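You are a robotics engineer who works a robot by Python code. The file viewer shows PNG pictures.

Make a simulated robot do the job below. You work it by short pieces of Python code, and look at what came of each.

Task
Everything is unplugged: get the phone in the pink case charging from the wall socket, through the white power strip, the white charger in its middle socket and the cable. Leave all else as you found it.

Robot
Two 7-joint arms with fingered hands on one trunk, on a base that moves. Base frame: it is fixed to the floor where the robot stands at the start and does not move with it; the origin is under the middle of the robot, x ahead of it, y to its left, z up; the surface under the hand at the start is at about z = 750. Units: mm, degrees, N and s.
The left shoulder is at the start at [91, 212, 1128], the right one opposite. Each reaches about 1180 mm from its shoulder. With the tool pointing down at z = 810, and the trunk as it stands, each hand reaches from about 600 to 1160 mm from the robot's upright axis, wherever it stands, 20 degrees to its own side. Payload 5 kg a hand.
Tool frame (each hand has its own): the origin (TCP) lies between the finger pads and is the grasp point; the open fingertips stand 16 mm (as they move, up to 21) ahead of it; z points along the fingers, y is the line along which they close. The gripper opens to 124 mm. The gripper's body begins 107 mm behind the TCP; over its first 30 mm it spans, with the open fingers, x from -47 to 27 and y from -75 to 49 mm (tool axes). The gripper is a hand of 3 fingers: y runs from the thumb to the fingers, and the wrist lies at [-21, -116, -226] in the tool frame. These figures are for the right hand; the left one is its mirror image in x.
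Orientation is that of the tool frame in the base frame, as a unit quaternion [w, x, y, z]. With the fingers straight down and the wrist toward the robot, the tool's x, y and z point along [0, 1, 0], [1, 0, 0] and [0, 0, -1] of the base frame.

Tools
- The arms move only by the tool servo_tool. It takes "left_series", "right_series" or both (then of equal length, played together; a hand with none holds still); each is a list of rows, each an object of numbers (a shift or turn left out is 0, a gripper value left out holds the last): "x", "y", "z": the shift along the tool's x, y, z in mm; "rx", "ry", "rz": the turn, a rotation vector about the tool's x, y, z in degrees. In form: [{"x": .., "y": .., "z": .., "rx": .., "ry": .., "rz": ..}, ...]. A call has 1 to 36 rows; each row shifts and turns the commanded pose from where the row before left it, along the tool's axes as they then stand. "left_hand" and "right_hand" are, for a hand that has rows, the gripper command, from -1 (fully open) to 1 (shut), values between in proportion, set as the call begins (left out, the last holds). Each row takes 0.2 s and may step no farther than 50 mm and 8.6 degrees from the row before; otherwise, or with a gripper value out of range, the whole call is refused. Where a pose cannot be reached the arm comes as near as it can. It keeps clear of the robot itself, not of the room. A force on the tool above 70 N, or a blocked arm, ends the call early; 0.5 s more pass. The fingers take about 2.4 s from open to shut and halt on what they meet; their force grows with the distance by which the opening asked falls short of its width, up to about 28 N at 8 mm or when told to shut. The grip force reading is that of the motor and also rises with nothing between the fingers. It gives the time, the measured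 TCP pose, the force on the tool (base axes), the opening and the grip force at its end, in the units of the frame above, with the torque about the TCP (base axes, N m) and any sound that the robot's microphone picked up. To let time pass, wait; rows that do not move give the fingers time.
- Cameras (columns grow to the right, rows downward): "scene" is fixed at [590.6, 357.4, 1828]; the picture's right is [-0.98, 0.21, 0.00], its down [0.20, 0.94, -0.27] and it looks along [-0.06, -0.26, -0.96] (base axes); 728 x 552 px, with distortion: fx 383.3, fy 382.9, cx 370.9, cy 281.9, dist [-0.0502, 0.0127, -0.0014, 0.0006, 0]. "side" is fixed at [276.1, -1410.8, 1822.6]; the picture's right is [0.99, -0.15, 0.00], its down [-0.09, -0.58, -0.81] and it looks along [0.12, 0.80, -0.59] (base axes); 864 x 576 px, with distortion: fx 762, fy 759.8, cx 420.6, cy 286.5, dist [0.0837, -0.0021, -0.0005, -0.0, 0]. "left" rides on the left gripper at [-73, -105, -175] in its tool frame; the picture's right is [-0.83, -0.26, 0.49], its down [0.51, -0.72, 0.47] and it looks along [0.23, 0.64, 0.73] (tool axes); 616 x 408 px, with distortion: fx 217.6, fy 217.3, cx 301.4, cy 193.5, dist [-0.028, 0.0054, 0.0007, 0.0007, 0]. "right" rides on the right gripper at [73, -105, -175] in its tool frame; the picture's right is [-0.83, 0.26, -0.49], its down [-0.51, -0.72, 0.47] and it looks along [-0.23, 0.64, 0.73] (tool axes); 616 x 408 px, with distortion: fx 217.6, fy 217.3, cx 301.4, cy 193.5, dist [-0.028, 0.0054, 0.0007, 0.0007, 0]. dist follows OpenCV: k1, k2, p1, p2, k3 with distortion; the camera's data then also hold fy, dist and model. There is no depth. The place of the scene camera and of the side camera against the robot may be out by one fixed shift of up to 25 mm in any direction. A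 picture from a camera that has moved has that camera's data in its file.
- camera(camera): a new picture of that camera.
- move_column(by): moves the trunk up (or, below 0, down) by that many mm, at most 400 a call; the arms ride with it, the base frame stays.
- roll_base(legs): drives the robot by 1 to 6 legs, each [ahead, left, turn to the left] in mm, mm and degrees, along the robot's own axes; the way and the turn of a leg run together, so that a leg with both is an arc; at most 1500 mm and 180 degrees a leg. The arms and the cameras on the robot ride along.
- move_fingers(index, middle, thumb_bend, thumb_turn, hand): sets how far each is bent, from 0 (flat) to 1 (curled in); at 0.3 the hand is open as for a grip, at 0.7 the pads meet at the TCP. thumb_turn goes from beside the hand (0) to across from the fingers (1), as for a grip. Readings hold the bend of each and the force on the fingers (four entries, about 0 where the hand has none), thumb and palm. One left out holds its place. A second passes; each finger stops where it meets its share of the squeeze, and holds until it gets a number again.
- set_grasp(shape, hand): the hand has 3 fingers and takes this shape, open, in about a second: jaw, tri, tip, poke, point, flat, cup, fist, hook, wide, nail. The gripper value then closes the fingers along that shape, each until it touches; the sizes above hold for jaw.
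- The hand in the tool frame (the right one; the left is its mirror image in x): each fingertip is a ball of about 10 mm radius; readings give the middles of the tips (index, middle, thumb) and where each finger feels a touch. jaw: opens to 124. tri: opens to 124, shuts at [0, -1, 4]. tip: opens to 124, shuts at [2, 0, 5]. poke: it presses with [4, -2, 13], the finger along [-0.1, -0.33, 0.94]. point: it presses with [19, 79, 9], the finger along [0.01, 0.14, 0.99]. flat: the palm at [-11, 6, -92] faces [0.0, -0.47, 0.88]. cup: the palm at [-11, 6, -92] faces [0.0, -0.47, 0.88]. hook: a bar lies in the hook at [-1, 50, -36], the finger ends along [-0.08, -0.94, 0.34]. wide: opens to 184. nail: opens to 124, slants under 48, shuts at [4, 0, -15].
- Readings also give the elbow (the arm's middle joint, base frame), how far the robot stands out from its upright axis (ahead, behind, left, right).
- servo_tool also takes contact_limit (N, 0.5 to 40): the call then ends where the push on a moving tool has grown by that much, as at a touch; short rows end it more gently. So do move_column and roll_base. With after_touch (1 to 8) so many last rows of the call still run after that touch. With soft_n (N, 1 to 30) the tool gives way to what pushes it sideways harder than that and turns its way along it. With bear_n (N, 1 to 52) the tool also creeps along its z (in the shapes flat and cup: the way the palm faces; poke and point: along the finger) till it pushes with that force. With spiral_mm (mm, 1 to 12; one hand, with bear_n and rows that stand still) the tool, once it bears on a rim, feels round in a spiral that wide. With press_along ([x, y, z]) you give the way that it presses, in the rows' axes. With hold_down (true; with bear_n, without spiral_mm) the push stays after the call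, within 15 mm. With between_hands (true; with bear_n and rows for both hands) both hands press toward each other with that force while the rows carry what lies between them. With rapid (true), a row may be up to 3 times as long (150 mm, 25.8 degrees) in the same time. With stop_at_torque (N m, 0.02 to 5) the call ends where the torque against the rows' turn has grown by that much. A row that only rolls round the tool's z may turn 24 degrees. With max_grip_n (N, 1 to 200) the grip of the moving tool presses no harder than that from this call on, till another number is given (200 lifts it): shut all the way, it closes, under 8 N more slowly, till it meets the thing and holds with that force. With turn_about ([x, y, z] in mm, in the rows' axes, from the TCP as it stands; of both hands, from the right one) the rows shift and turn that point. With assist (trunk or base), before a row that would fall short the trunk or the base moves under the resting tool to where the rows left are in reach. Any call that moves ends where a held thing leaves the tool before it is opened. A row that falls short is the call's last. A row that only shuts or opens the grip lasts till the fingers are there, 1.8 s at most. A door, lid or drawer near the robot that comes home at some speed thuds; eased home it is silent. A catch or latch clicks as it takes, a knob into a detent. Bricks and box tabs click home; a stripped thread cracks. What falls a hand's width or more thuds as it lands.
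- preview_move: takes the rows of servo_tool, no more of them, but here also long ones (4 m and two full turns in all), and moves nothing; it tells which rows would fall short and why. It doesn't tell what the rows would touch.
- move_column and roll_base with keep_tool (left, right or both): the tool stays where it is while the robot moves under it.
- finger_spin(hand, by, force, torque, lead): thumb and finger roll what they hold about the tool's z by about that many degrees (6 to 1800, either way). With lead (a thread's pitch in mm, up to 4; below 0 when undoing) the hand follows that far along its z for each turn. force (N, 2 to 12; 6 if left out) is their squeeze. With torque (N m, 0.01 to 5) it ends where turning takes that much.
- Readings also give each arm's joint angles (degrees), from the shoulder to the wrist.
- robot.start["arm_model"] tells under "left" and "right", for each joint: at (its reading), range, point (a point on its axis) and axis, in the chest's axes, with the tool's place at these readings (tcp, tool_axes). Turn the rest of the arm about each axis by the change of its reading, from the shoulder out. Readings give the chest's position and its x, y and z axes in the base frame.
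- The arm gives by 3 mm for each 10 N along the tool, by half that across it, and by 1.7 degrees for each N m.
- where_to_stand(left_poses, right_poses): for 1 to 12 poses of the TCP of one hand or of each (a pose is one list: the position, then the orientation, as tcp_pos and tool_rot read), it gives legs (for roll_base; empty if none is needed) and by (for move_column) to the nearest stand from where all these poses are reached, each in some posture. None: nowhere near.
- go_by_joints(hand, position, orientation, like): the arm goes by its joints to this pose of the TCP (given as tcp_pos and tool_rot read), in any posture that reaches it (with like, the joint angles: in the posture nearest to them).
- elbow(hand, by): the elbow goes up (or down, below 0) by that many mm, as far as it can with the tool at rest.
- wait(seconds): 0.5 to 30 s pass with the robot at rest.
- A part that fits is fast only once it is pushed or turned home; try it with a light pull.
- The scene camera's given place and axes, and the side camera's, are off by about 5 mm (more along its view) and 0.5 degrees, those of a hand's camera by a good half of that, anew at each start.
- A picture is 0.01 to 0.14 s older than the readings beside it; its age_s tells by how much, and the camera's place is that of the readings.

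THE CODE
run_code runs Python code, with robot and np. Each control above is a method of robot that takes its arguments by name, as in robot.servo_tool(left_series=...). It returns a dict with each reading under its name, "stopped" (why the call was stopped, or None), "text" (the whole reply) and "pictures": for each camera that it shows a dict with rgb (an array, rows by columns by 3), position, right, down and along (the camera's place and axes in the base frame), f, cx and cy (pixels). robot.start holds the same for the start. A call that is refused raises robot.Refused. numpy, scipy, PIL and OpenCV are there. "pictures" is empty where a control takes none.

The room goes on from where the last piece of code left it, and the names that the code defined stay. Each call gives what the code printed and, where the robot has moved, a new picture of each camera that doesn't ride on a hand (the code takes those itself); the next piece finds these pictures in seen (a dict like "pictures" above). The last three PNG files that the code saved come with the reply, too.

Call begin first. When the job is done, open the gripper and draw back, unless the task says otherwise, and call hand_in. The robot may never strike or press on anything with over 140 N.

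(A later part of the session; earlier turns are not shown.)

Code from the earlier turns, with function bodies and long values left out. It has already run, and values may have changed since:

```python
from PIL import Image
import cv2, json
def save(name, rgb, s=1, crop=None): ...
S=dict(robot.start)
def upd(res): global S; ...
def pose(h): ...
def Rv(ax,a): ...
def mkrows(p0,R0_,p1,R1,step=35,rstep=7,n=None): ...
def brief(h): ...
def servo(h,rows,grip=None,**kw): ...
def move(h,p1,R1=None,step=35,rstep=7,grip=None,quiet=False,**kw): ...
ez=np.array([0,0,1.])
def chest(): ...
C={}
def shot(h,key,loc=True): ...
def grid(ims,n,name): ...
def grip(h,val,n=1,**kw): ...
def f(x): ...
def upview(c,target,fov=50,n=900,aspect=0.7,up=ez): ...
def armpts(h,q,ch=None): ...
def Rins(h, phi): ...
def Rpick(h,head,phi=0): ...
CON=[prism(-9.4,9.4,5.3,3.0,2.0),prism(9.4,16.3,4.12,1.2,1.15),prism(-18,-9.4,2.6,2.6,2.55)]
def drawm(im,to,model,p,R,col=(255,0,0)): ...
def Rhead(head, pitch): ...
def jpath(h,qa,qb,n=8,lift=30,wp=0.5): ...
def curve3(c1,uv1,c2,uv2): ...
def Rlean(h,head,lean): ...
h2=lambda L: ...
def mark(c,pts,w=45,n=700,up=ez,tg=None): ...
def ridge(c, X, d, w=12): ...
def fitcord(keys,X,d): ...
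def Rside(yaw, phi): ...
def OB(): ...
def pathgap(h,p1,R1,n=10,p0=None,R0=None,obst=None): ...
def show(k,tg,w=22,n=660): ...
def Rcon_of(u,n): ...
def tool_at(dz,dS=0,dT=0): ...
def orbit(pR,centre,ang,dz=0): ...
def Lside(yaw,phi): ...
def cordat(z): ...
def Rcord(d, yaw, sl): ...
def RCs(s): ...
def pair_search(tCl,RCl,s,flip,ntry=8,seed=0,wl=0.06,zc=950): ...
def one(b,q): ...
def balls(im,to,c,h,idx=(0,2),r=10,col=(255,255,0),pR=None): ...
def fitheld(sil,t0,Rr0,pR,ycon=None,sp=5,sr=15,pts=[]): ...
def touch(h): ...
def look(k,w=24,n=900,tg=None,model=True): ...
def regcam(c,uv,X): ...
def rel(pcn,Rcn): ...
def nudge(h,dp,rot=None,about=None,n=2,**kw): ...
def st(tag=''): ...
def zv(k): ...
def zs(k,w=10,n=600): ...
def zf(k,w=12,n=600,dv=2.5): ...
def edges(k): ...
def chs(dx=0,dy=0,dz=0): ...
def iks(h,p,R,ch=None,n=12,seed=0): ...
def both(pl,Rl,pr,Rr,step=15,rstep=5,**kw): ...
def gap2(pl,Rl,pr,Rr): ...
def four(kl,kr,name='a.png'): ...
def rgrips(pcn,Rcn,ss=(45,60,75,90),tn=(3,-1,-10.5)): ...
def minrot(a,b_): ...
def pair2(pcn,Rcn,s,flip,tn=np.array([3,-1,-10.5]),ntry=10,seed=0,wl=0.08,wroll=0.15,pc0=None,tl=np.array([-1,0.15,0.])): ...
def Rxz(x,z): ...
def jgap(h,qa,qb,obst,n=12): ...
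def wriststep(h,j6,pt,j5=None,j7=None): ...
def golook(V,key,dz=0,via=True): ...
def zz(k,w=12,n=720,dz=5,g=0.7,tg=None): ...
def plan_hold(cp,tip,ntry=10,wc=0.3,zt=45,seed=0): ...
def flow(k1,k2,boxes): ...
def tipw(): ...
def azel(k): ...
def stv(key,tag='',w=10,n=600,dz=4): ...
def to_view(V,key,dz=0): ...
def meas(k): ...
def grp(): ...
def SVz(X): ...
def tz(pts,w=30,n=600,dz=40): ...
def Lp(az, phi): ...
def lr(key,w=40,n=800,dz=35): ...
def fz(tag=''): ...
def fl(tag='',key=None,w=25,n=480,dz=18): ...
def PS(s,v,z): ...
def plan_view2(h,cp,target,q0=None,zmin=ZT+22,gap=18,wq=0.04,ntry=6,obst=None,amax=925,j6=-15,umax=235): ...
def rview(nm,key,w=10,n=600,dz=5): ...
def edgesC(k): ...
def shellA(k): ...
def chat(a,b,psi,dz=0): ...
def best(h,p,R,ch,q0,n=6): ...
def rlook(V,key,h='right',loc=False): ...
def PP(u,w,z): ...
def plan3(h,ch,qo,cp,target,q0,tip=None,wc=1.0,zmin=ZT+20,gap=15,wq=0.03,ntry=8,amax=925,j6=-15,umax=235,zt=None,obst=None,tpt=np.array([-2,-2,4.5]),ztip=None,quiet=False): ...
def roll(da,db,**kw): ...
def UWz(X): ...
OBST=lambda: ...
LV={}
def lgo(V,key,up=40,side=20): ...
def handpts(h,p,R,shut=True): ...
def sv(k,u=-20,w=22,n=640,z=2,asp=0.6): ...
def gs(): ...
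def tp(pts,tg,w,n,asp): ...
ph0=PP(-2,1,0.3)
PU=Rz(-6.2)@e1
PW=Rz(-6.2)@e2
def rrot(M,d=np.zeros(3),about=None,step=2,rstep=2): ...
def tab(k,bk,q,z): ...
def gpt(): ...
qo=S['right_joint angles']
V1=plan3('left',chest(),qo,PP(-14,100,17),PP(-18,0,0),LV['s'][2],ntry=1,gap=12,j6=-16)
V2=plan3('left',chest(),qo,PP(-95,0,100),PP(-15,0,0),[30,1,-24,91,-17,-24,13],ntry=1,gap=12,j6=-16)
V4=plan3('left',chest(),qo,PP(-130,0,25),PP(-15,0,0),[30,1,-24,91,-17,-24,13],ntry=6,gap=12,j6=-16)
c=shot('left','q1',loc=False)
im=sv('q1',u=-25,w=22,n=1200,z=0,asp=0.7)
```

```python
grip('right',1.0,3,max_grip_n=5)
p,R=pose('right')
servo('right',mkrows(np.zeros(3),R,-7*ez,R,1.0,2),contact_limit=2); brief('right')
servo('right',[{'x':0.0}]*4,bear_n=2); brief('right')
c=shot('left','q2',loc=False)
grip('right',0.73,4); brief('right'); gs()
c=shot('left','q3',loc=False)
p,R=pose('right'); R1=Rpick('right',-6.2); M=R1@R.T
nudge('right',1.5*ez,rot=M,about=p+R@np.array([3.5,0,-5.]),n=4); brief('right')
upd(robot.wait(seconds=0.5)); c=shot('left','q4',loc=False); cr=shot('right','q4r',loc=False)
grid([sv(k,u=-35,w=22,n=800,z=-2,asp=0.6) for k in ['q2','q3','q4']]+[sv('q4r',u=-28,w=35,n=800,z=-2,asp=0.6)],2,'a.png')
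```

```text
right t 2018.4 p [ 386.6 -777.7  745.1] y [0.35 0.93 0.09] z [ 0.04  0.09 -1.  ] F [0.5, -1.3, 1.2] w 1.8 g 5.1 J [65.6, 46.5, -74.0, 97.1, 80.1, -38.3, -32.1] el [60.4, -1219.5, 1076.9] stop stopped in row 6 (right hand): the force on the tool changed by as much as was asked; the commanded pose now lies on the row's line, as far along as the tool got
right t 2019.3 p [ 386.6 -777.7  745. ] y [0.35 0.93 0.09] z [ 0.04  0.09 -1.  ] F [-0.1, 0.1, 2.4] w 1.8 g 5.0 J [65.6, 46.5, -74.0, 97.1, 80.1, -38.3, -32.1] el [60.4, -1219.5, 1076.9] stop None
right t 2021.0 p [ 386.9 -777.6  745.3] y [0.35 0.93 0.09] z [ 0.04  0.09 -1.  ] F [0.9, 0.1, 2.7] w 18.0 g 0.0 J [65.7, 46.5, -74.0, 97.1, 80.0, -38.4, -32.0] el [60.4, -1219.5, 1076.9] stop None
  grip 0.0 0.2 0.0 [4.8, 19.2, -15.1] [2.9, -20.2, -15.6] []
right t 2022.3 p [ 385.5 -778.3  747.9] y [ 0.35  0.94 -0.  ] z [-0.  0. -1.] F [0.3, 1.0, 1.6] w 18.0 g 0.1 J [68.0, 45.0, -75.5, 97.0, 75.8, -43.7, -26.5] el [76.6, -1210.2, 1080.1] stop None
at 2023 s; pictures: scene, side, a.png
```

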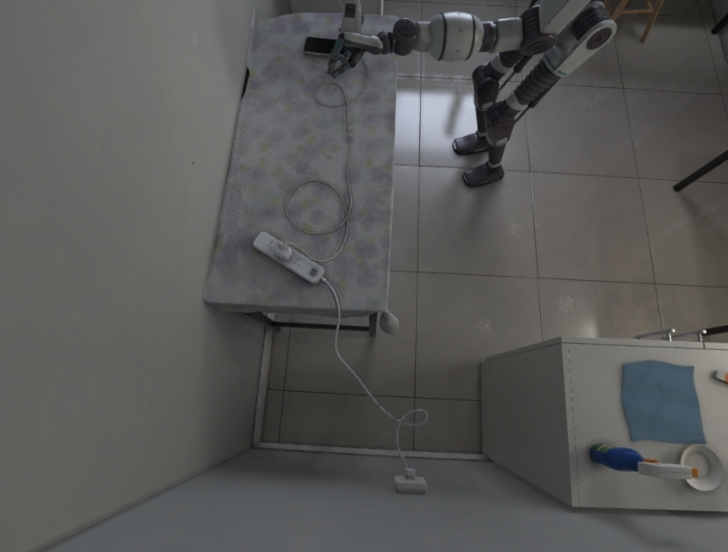

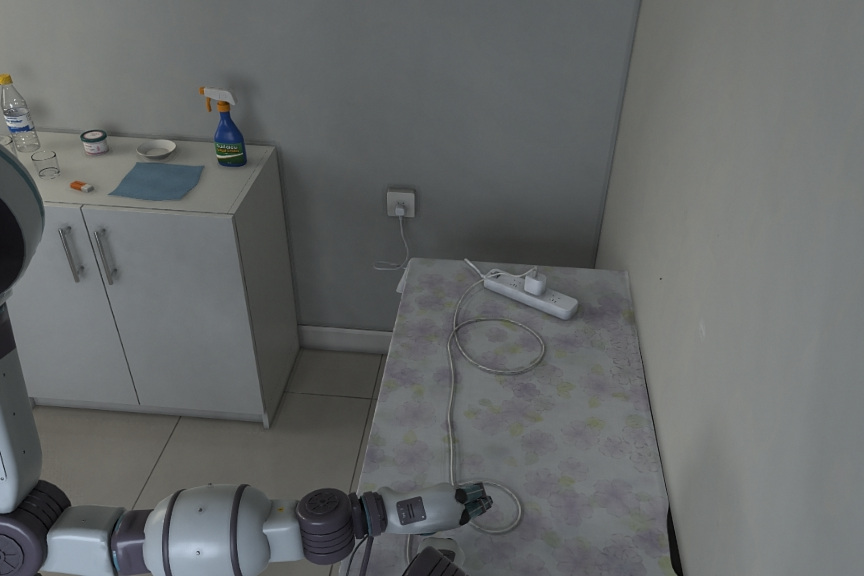

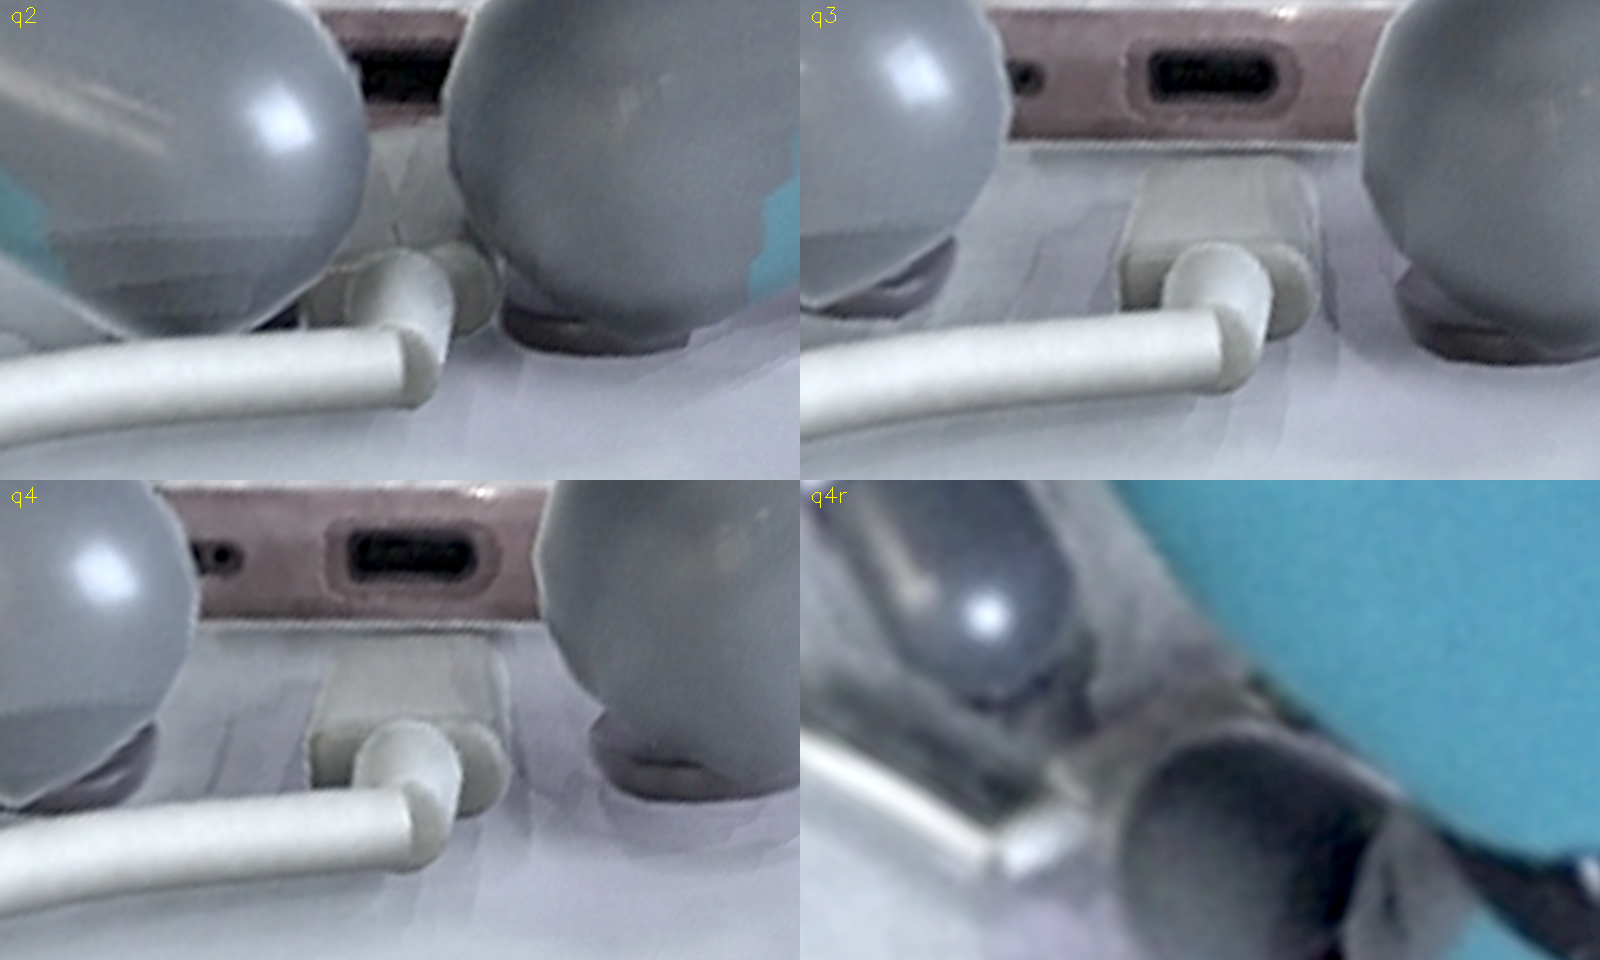

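```python
nudge('right',-1.0*PW,n=1)
servo('right',[{'x':0.0}]*6,bear_n=3); brief('right'); shot('left','q5',loc=False)
servo('right',[{'x':0.0}]*8,1.0,bear_n=3,max_grip_n=5); brief('right'); gs(); shot('left','q6',loc=False)
servo('right',[{'x':0.0}]*5,1.0,bear_n=3,max_grip_n=10); brief('right'); gs(); shot('left','q7',loc=False)
nudge('right',6*ez,n=4); upd(robot.wait(seconds=0.5)); brief('right'); gs(); shot('left','q8',loc=False)
grid([sv(k,u=-35,w=22,n=800,z=-2,asp=0.6) for k in ['q5','q6','q7','q8']],2,'a.png')
```

```text
right t 2024.5 p [ 386.7 -778.5  744.4] y [0.35 0.94 0.  ] z [-0.01  0.01 -1.  ] F [0.7, 0.5, 3.0] w 16.9 g 0.1 J [67.8, 45.0, -75.4, 96.8, 76.1, -43.5, -26.9] el [76.0, -1209.7, 1078.3] stop None
right t 2027.1 p [ 386.8 -778.1  744.8] y [0.35 0.94 0.  ] z [-0.01  0.   -1.  ] F [0.4, 1.8, 2.8] w 2.8 g 4.9 J [67.9, 45.0, -75.4, 96.8, 75.9, -43.6, -26.8] el [76.0, -1209.7, 1078.3] stop None
  grip 4.7 4.6 4.9 [6.9, 10.7, -14.1] [2.6, -13.3, -16.3] ['right_touch: [[4.0, 3.0, -7.9], -, [2.0, -5.8, -8.3]]']
right t 2028.3 p [ 386.7 -778.1  744.8] y [0.35 0.94 0.  ] z [-0.01  0.   -1.  ] F [0.8, 1.2, 3.2] w 2.3 g 10.2 J [67.9, 45.0, -75.4, 96.8, 75.9, -43.6, -26.7] el [76.0, -1209.7, 1078.3] stop None
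  grip 8.8 8.4 10.2 [6.9, 10.7, -14.1] [2.6, -13.3, -16.3] ['right_touch: [[2.9, 2.8, -7.0], -, [1.9, -6.5, -7.1]]']
right t 2030.0 p [ 386.5 -778.8  751.3] y [0.35 0.94 0.  ] z [-0.  0. -1.] F [0.2, 0.1, 0.0] w 1.5 g 9.6 J [68.1, 45.2, -75.3, 97.3, 75.8, -44.0, -26.4] el [78.2, -1213.0, 1082.2] stop None
  grip 8.9 8.8 9.6 [6.3, 9.8, -13.2] [2.6, -13.3, -16.3] ['right_touch: [[3.4, 2.8, -7.5], -, [2.6, -5.9, -6.7]]']
at 2030 s; pictures: scene, side, a.png
```

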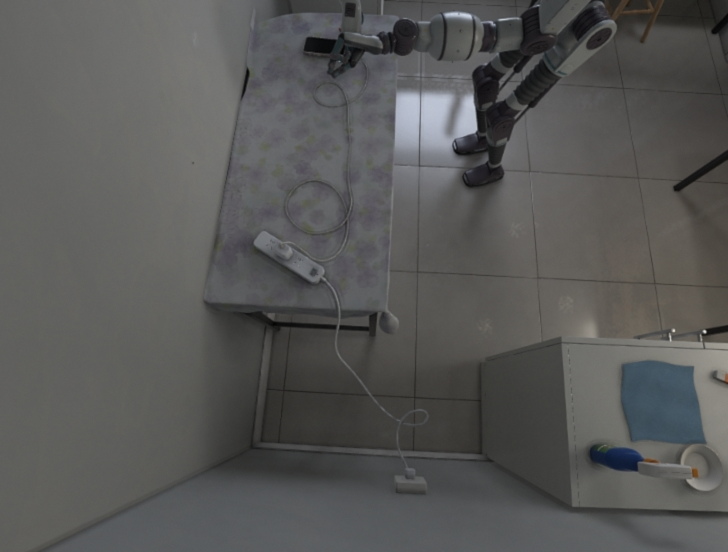

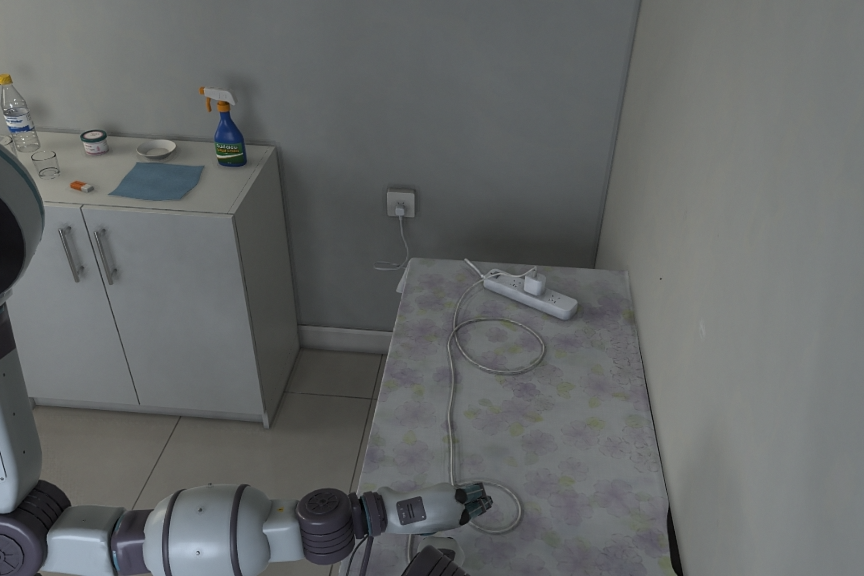

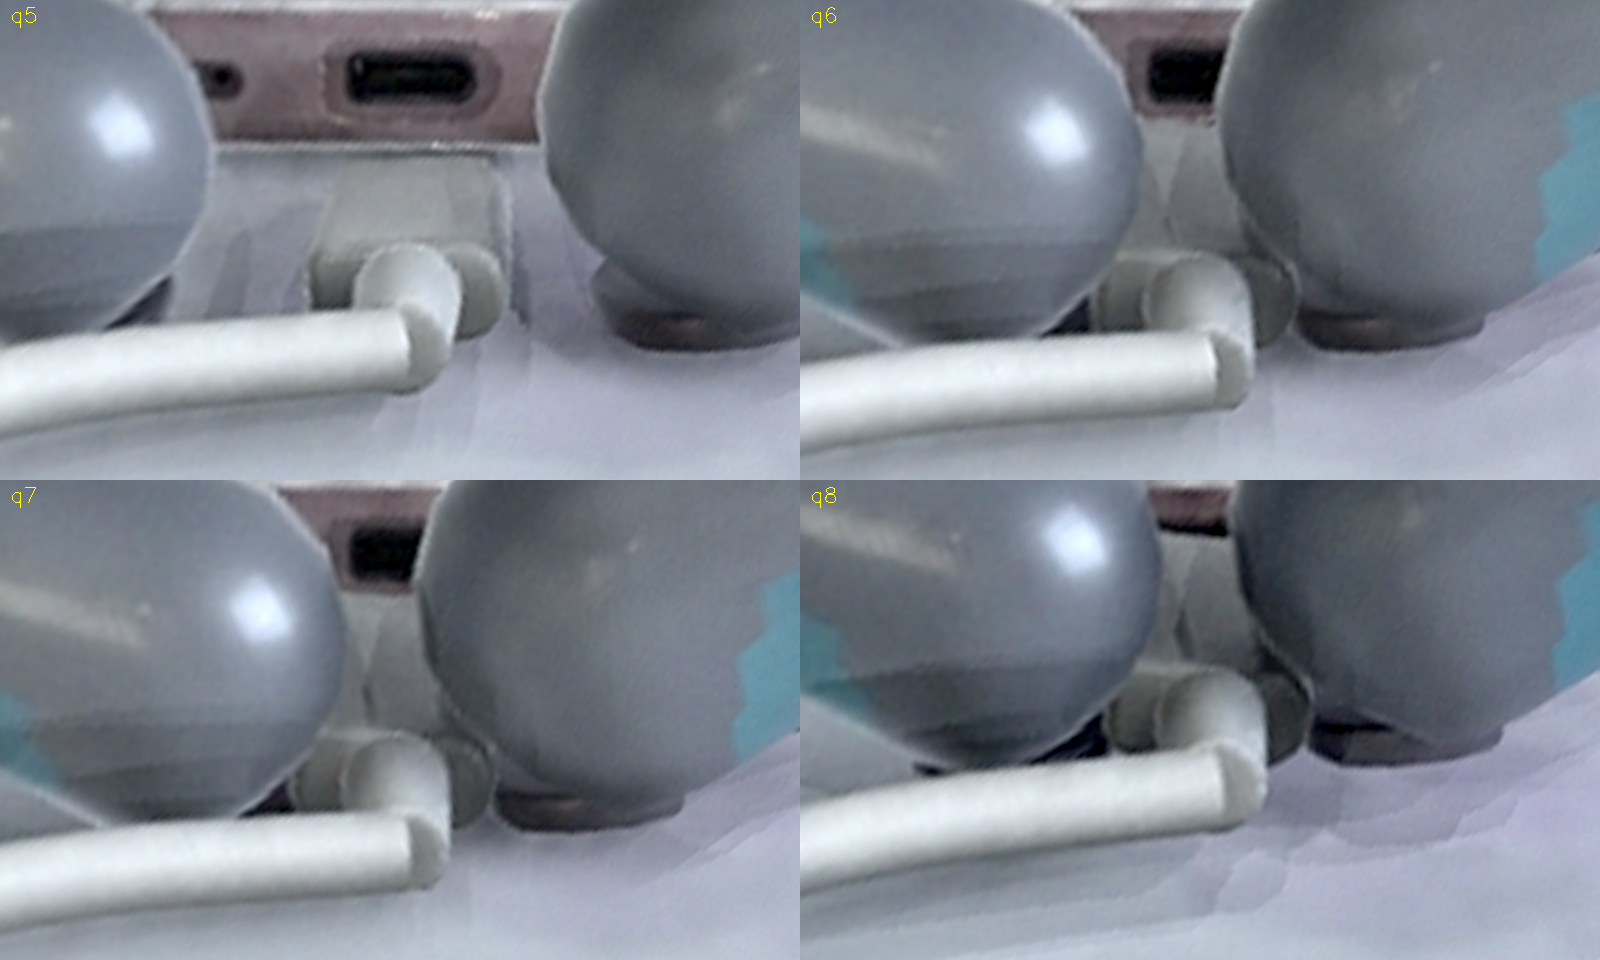

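```python
grip('right',1.0,6,max_grip_n=13); gs(); brief('right'); shot('left','q9',loc=False)
def Rplug(yaw,pitch,roll):
    # yaw left +, pitch tip-up +, roll left-up +
    B=np.stack([PU,PW,ez],1); return Rv(ez,yaw)@Rv(PW,-pitch)@Rv(PU,roll)@B
def stad(w,h,n=10):
    r=h/2; a=np.linspace(-90,90,n); y=np.r_[w/2-r+r*np.cos(np.radians(a)),-(w/2-r)-r*np.cos(np.radians(a))]; z=np.r_[r*np.sin(np.radians(a)),-r*np.sin(np.radians(a))]; return np.c_[np.zeros(2*n),y,z]
def ov2(k,tg,w,n=900,asp=0.7,plug=None,port=None,gam=0.75,ticks=True):
    im,to,back=upview(C[k],tg,w,n=n,aspect=asp); im=np.ascontiguousarray((255*(im/255.)**gam).astype(np.uint8))
    if plug is not None:
        p,R=plug
        for part in CON:
            for ring in part:
                cv2.polylines(im,[np.round(to(ring@R.T+p)*8).astype(np.int32)],True,(255,0,0),1,cv2.LINE_AA,3)
    if port is not None:
        B=np.stack([PU,PW,ez],1)
        for ring in [stad(8.4,2.6),stad(12.6,7)+[-1.6,0,0]]:
            cv2.polylines(im,[np.round(to(ring@B.T+port)*8).astype(np.int32)],True,(0,255,0),1,cv2.LINE_AA,3)
    if ticks:
        for x in range(100,n,100): cv2.line(im,(x,0),(x,8),(255,255,0),1); cv2.putText(im,str(x),(x-12,20),0,0.4,(255,255,0),1)
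        for y in range(100,im.shape[0],100): cv2.line(im,(0,y),(8,y),(255,255,0),1); cv2.putText(im,str(y),(10,y+4),0,0.4,(255,255,0),1)
    cv2.putText(im,k,(10,im.shape[0]-10),0,0.7,(255,255,0),1)
    BK[k]=(to,back); return im
BK={}
Image.fromarray(ov2('q9',PP(-35,0,2),12,n=1100,asp=0.9,gam=0.6)).save('a.png')
```

```text
grip 12.6 11.9 12.6 [6.9, 9.7, -14.7] [2.6, -13.3, -16.3] ['right_touch: [[4.1, 2.6, -9.1], -, [4.7, -5.9, -7.3]]']
right t 2031.2 p [ 386.5 -778.8  751.1] y [0.35 0.94 0.  ] z [-0.01  0.   -1.  ] F [-0.8, 0.1, 0.0] w 1.5 g 12.6 J [68.0, 45.2, -75.3, 97.3, 75.8, -44.0, -26.4] el [78.2, -1213.0, 1082.2] stop None
at 2031 s; pictures: scene, side, a.png
```

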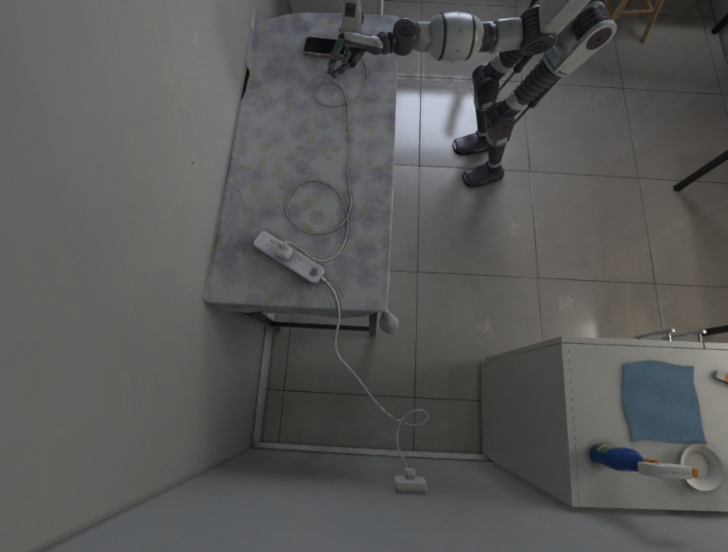

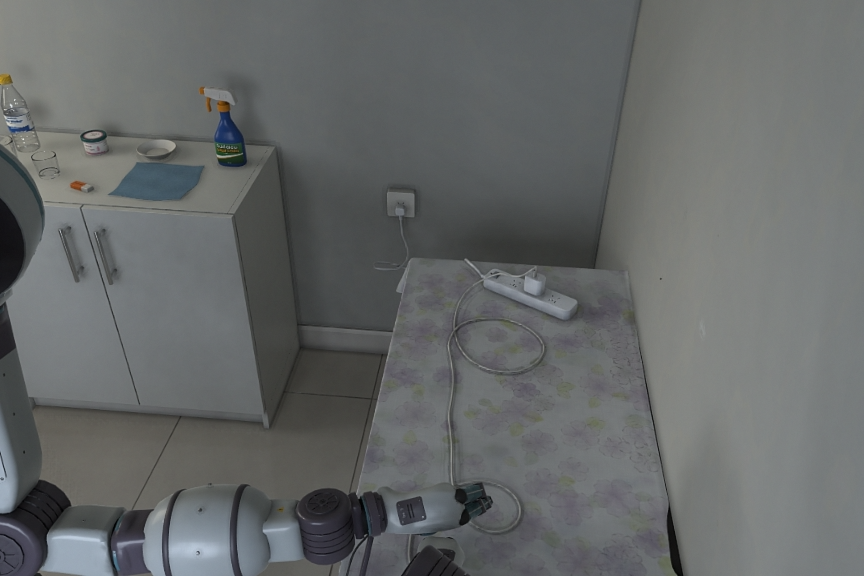

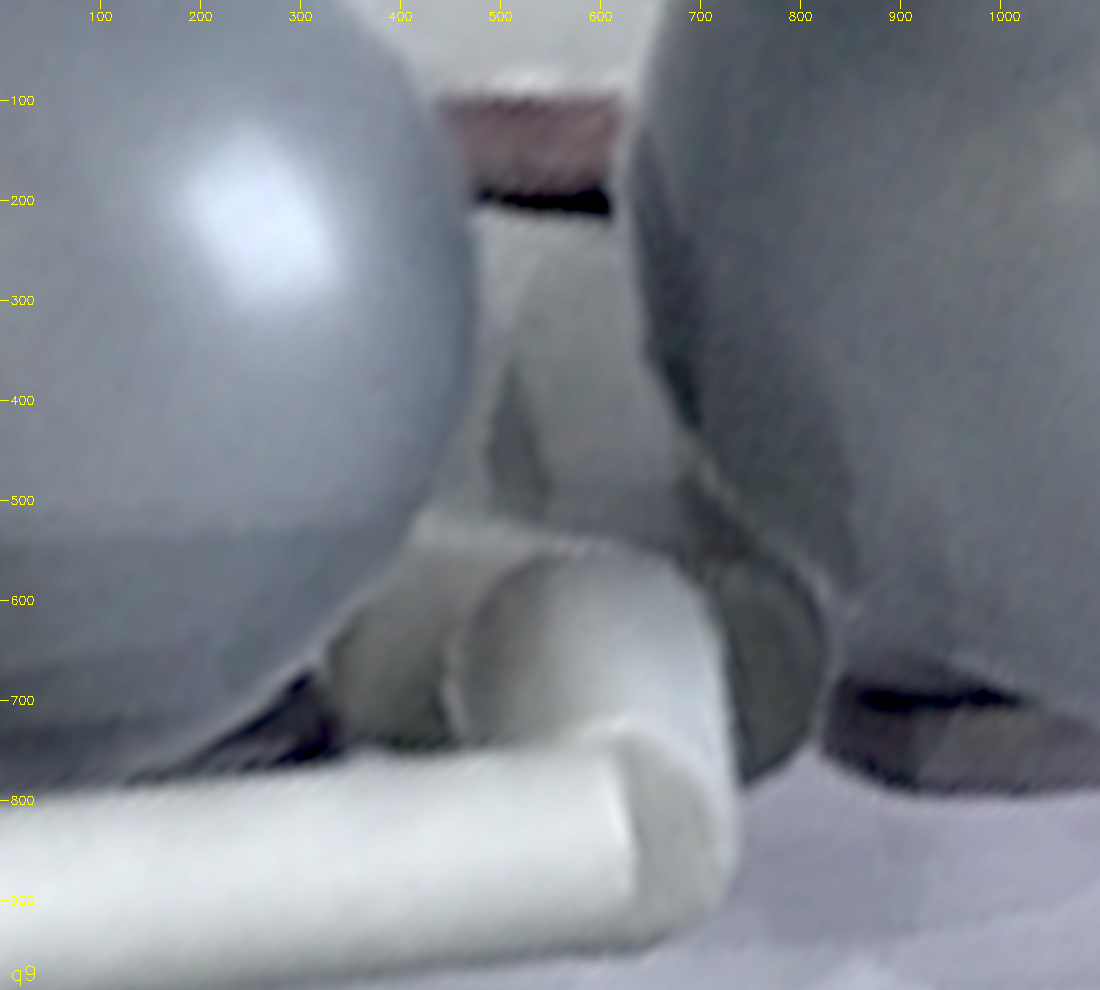

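```python
GP=np.array([3.2,-1.6,-7.6])
print(UWz(gpt()))
rrot(np.eye(3),2*ez)
rrot(Rv(PW,9.4)@Rv(PU,-7.5)); brief('right'); gs(); print(UWz(gpt()))
upd(robot.wait(seconds=0.5)); shot('left','q10',loc=False); print(S['right_mean force'],S['left_mean force'])
Image.fromarray(ov2('q10',PP(-35,0,2),12,n=1100,asp=0.9,gam=0.6)).save('a.png'); save('b.png',C['q10']['rgb'],2)
```

```text
[-36.1  -0.5   2.4]
right t 2033.7 p [ 384.2 -779.1  750.1] y [ 0.32  0.94 -0.12] z [-0.2  -0.06 -0.98] F [1.1, -0.6, 0.0] w 1.5 g 13.6 J [71.5, 41.1, -75.9, 90.8, 84.1, -55.4, -27.5] el [106.6, -1185.1, 1086.4] stop None
  grip 12.9 12.0 13.6 [6.9, 9.7, -14.7] [2.6, -13.3, -16.3] ['right_touch: [[4.1, 2.0, -9.7], -, [5.4, -5.5, -7.1]]']
[-36.9  -0.6   2. ]
[0.02, -0.03, -0.15] [0.1, 0.2, 0.32]
at 2034 s; pictures: scene, side, a.png, b.png
```

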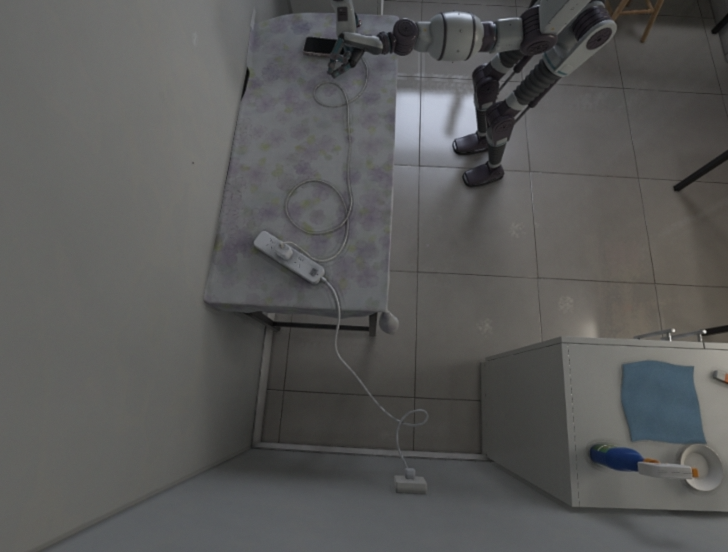

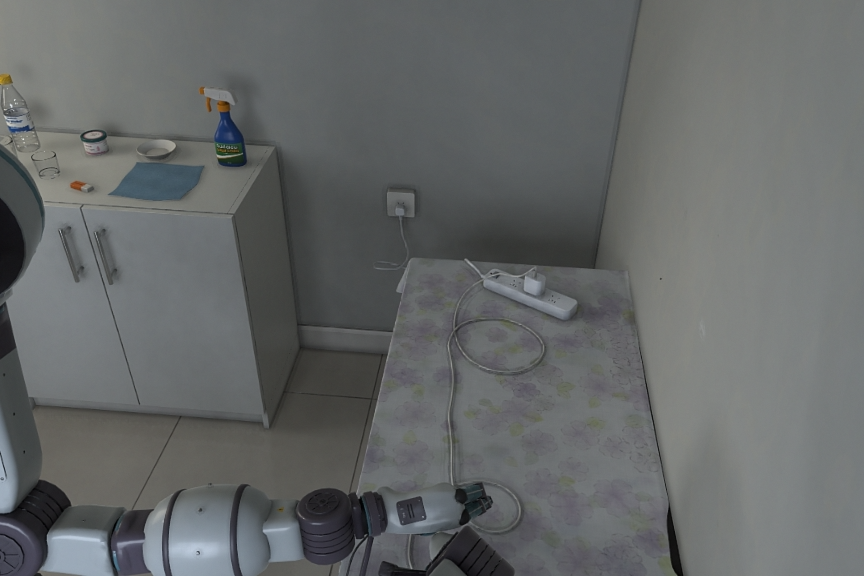

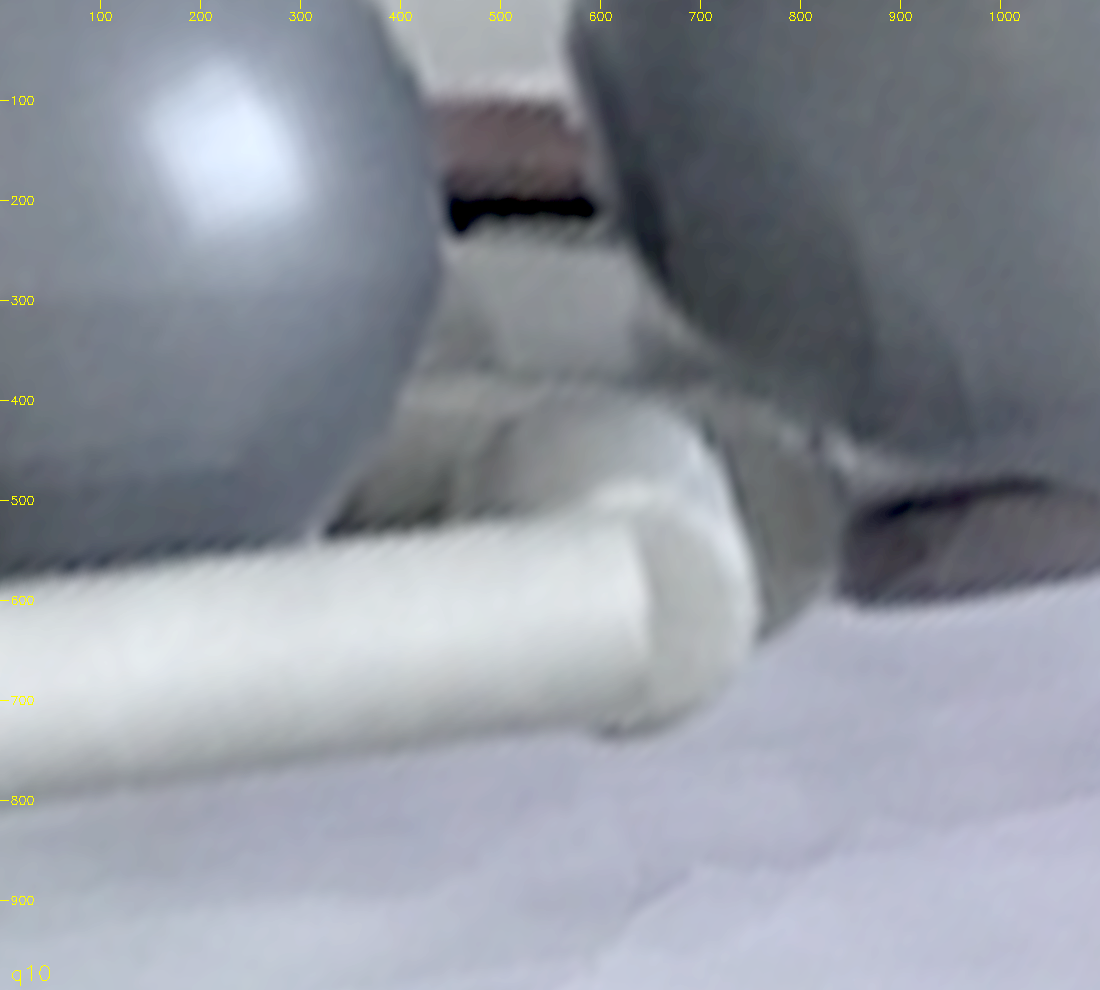

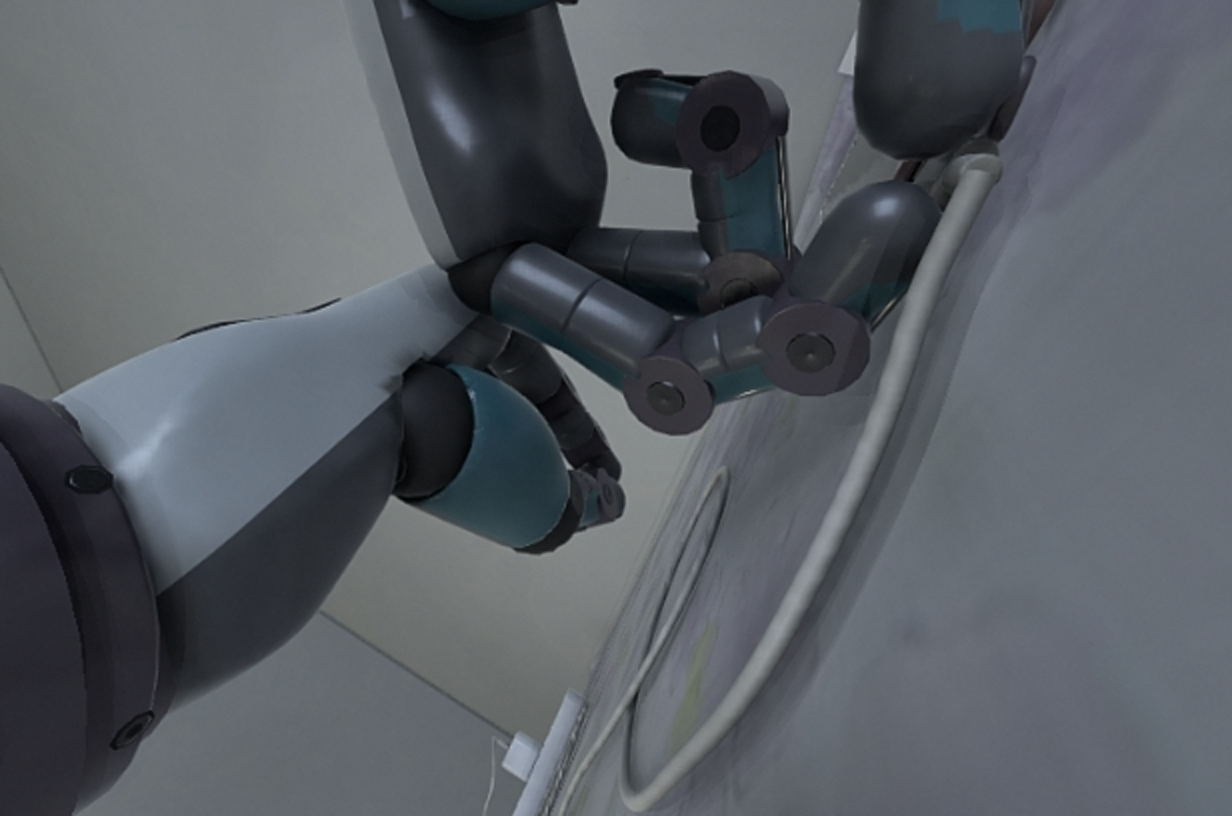

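```python
qo=S['right_joint angles']
V2=plan3('left',chest(),qo,PP(-95,0,95),PP(-15,0,0),[30,1,-24,91,-17,-24,13],ntry=1,gap=12,j6=-16)
V1=plan3('left',chest(),qo,PP(-14,100,17),PP(-18,0,0),LV['s'][2],ntry=1,gap=12,j6=-16)
V1b=plan3('left',chest(),qo,PP(-5,110,17),PP(-18,0,0),LV['s'][2],ntry=6,gap=12,j6=-16)
pathgap('left',V2[0],V2[1])
```

```text
cost 14 cam [-96.   1.  95.] tcp [ 79. 117.  47.] z [ 0.68  0.17 -0.71] y [0.7  0.13 0.7 ] q [ 30.   8. -32.  94. -43. -30.  54.] gap 11 uv [516. 341.]
   cost 1 cam [-14. 101.  17.] tcp [155. -27.  55.] z [ 0.72 -0.53 -0.44] y [-0.07 -0.69  0.72] q [  51.   -2.  -20.   53.  108.  -62. -132.] gap 12 uv [508.  50.]
   cost 0 cam [ -5. 110.  17.] tcp [143. -41.  56.] z [ 0.63 -0.64 -0.44] y [-0.17 -0.67  0.73] q [  55.   -2.  -22.   46.  109.  -70. -134.] gap 13 uv [490.  76.]
path gap 7 zmin 763 amax 709 rot 38
at 2034 s; pictures: none, as the robot has not moved
```

```python
LV['r']=V2; LV['s']=V1b
p0,R0=pose('left'); w=V2[0]+20*PW-15*PU+10*ez
move('left',p0+15*PW-10*PU+8*ez,R0,step=12,quiet=True)
assert pathgap('left',w,V2[1])>10
move('left',w,V2[1],step=25,rstep=6,quiet=True); move('left',V2[0],V2[1],step=10)
upd(robot.wait(seconds=0.5)); c=shot('left','r11',loc=False); print(UWz(c['position']),S['left_mean force'],S['right_mean force'])
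Image.fromarray(ov2('r11',PP(-22,0,0),24,n=1000,asp=1.1,gam=0.7,port=ph0)).save('a.png')
```

```text
path gap 25 zmin 771 amax 696 rot 38
left t 2037.8 p [ 531.4 -708.6  802.3] y [ 0.71 -0.12  0.7 ] z [ 0.69 -0.08 -0.72] F [0.3, 0.6, -0.4] w 0.0 g 10.1 J [27.8, 3.6, -26.4, 93.7, -39.2, -26.1, 44.4] el [-101.1, -458.0, 841.6] stop None
   err [-0.06  0.13 -0.85] 0.35
[-98.6   2.1  96.4] [0.62, -0.13, 0.26] [0.1, 0.39, -0.67]
at 2038 s; pictures: scene, side, a.png
```

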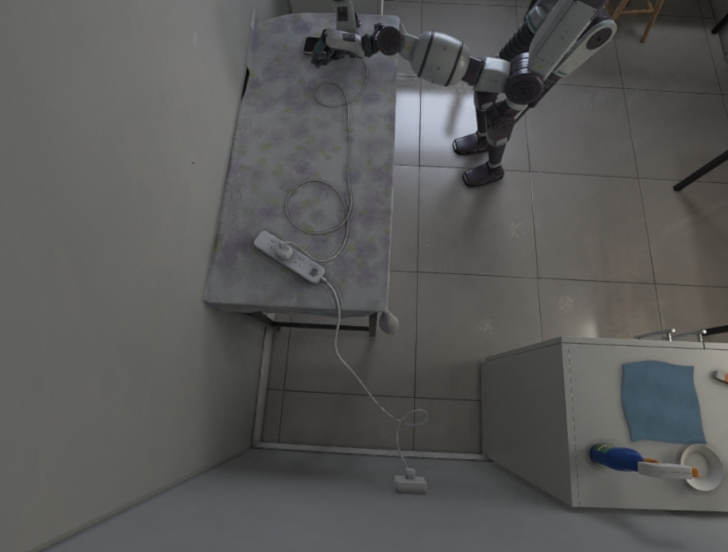

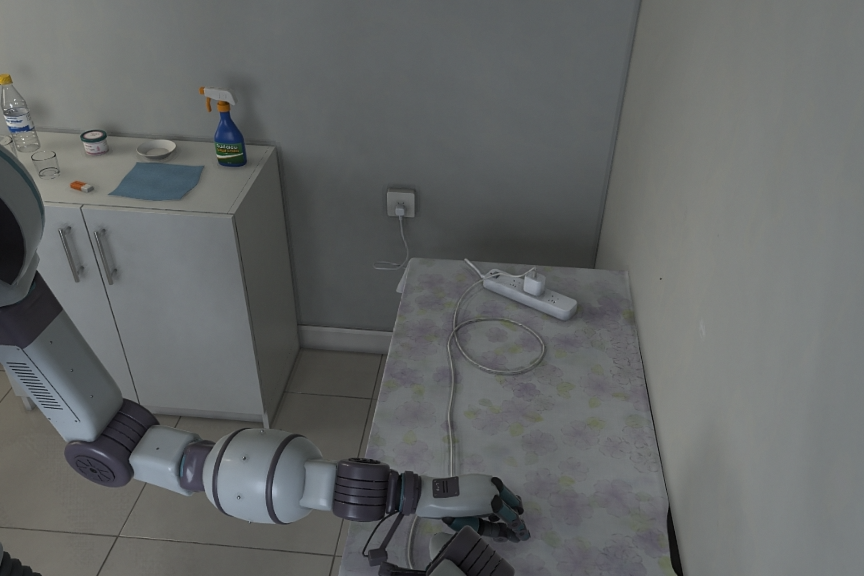

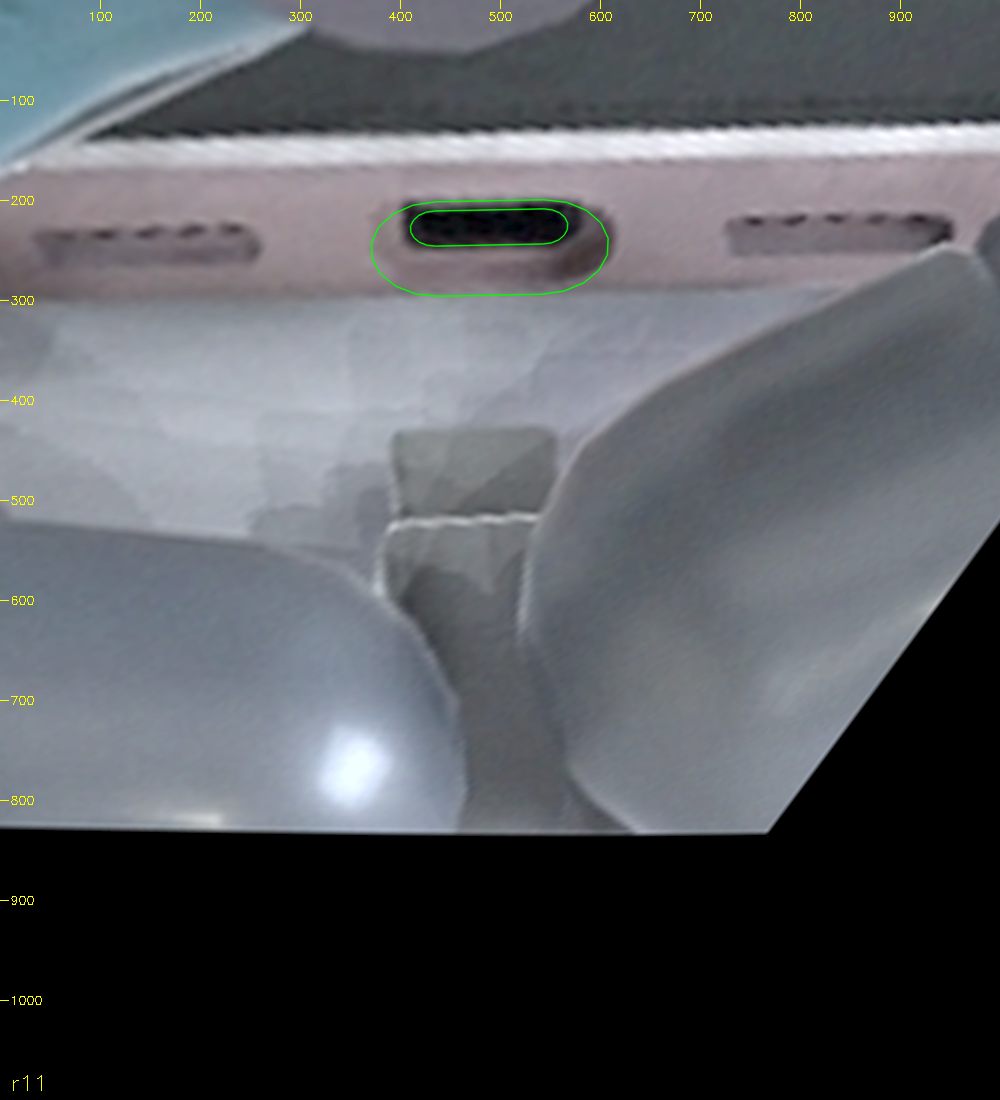

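```python
p0,R0=pose('left'); V=LV['s']
w0=p0+30*PW+25*PU+30*ez; w1=V[0]+45*ez+25*PW+20*PU
print(pathgap('left',w0,R0),pathgap('left',w1,V[1],p0=w0,R0=R0),pathgap('left',V[0],V[1],p0=w1,R0=V[1]))
```

```text
path gap 12 zmin 780 amax 737 rot 0
path gap 16 zmin 799 amax 779 rot 85
path gap 13 zmin 754 amax 779 rot 0
11.783741070452777 15.584859905859261 13.358004059564891
at 2038 s; pictures: none, as the robot has not moved
```

```python
move('left',w0,R0,step=15); move('left',w1,V[1],step=25,rstep=5); 
print(pathgap('left',V[0],V[1]))
move('left',V[0],V[1],step=10)
upd(robot.wait(seconds=0.5)); c=shot('left','s11',loc=False); print(UWz(c['position']),S['left_mean force'],S['right_mean force'])
Image.fromarray(ov2('s11',PP(-22,0,0),28,n=1300,asp=0.6,gam=0.7,port=ph0)).save('a.png'); save('b.png',c['rgb'],2)
```

```text
left t 2039.5 p [ 565.1 -689.9  831.8] y [ 0.71 -0.12  0.7 ] z [ 0.69 -0.08 -0.72] F [-0.2, -0.1, 1.1] w 0.0 g 9.2 J [32.7, 6.8, -27.6, 93.2, -33.0, -28.7, 43.2] el [-60.0, -430.1, 858.0] stop None
   err [ 0.08 -1.02 -0.6 ] 0.16
left t 2043.4 p [ 563.3 -862.7  856.5] y [-0.39 -0.57  0.72] z [ 0.37 -0.82 -0.44] F [0.3, 0.3, 0.1] w 0.0 g 10.5 J [67.3, 10.4, -57.9, 47.7, -30.5, 58.3, 39.0] el [163.0, -415.3, 1009.7] stop None
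   err [-1.61  0.17 -0.46] 0.55
path gap 13 zmin 754 amax 777 rot 1
13.026892735732517
left t 2044.9 p [ 538.8 -880.   811.6] y [-0.38 -0.56  0.73] z [ 0.37 -0.82 -0.44] F [-0.6, -0.1, -0.3] w 0.0 g 10.6 J [64.2, 8.4, -57.7, 45.6, -30.4, 58.6, 35.5] el [148.5, -430.3, 989.3] stop None
   err [ 1.3  -0.58 -0.36] 0.39
[ -5.5 109.   18.6] [-0.34, 0.18, -0.17] [-0.41, 0.16, 0.27]
at 2045 s; pictures: scene, side, a.png, b.png
```

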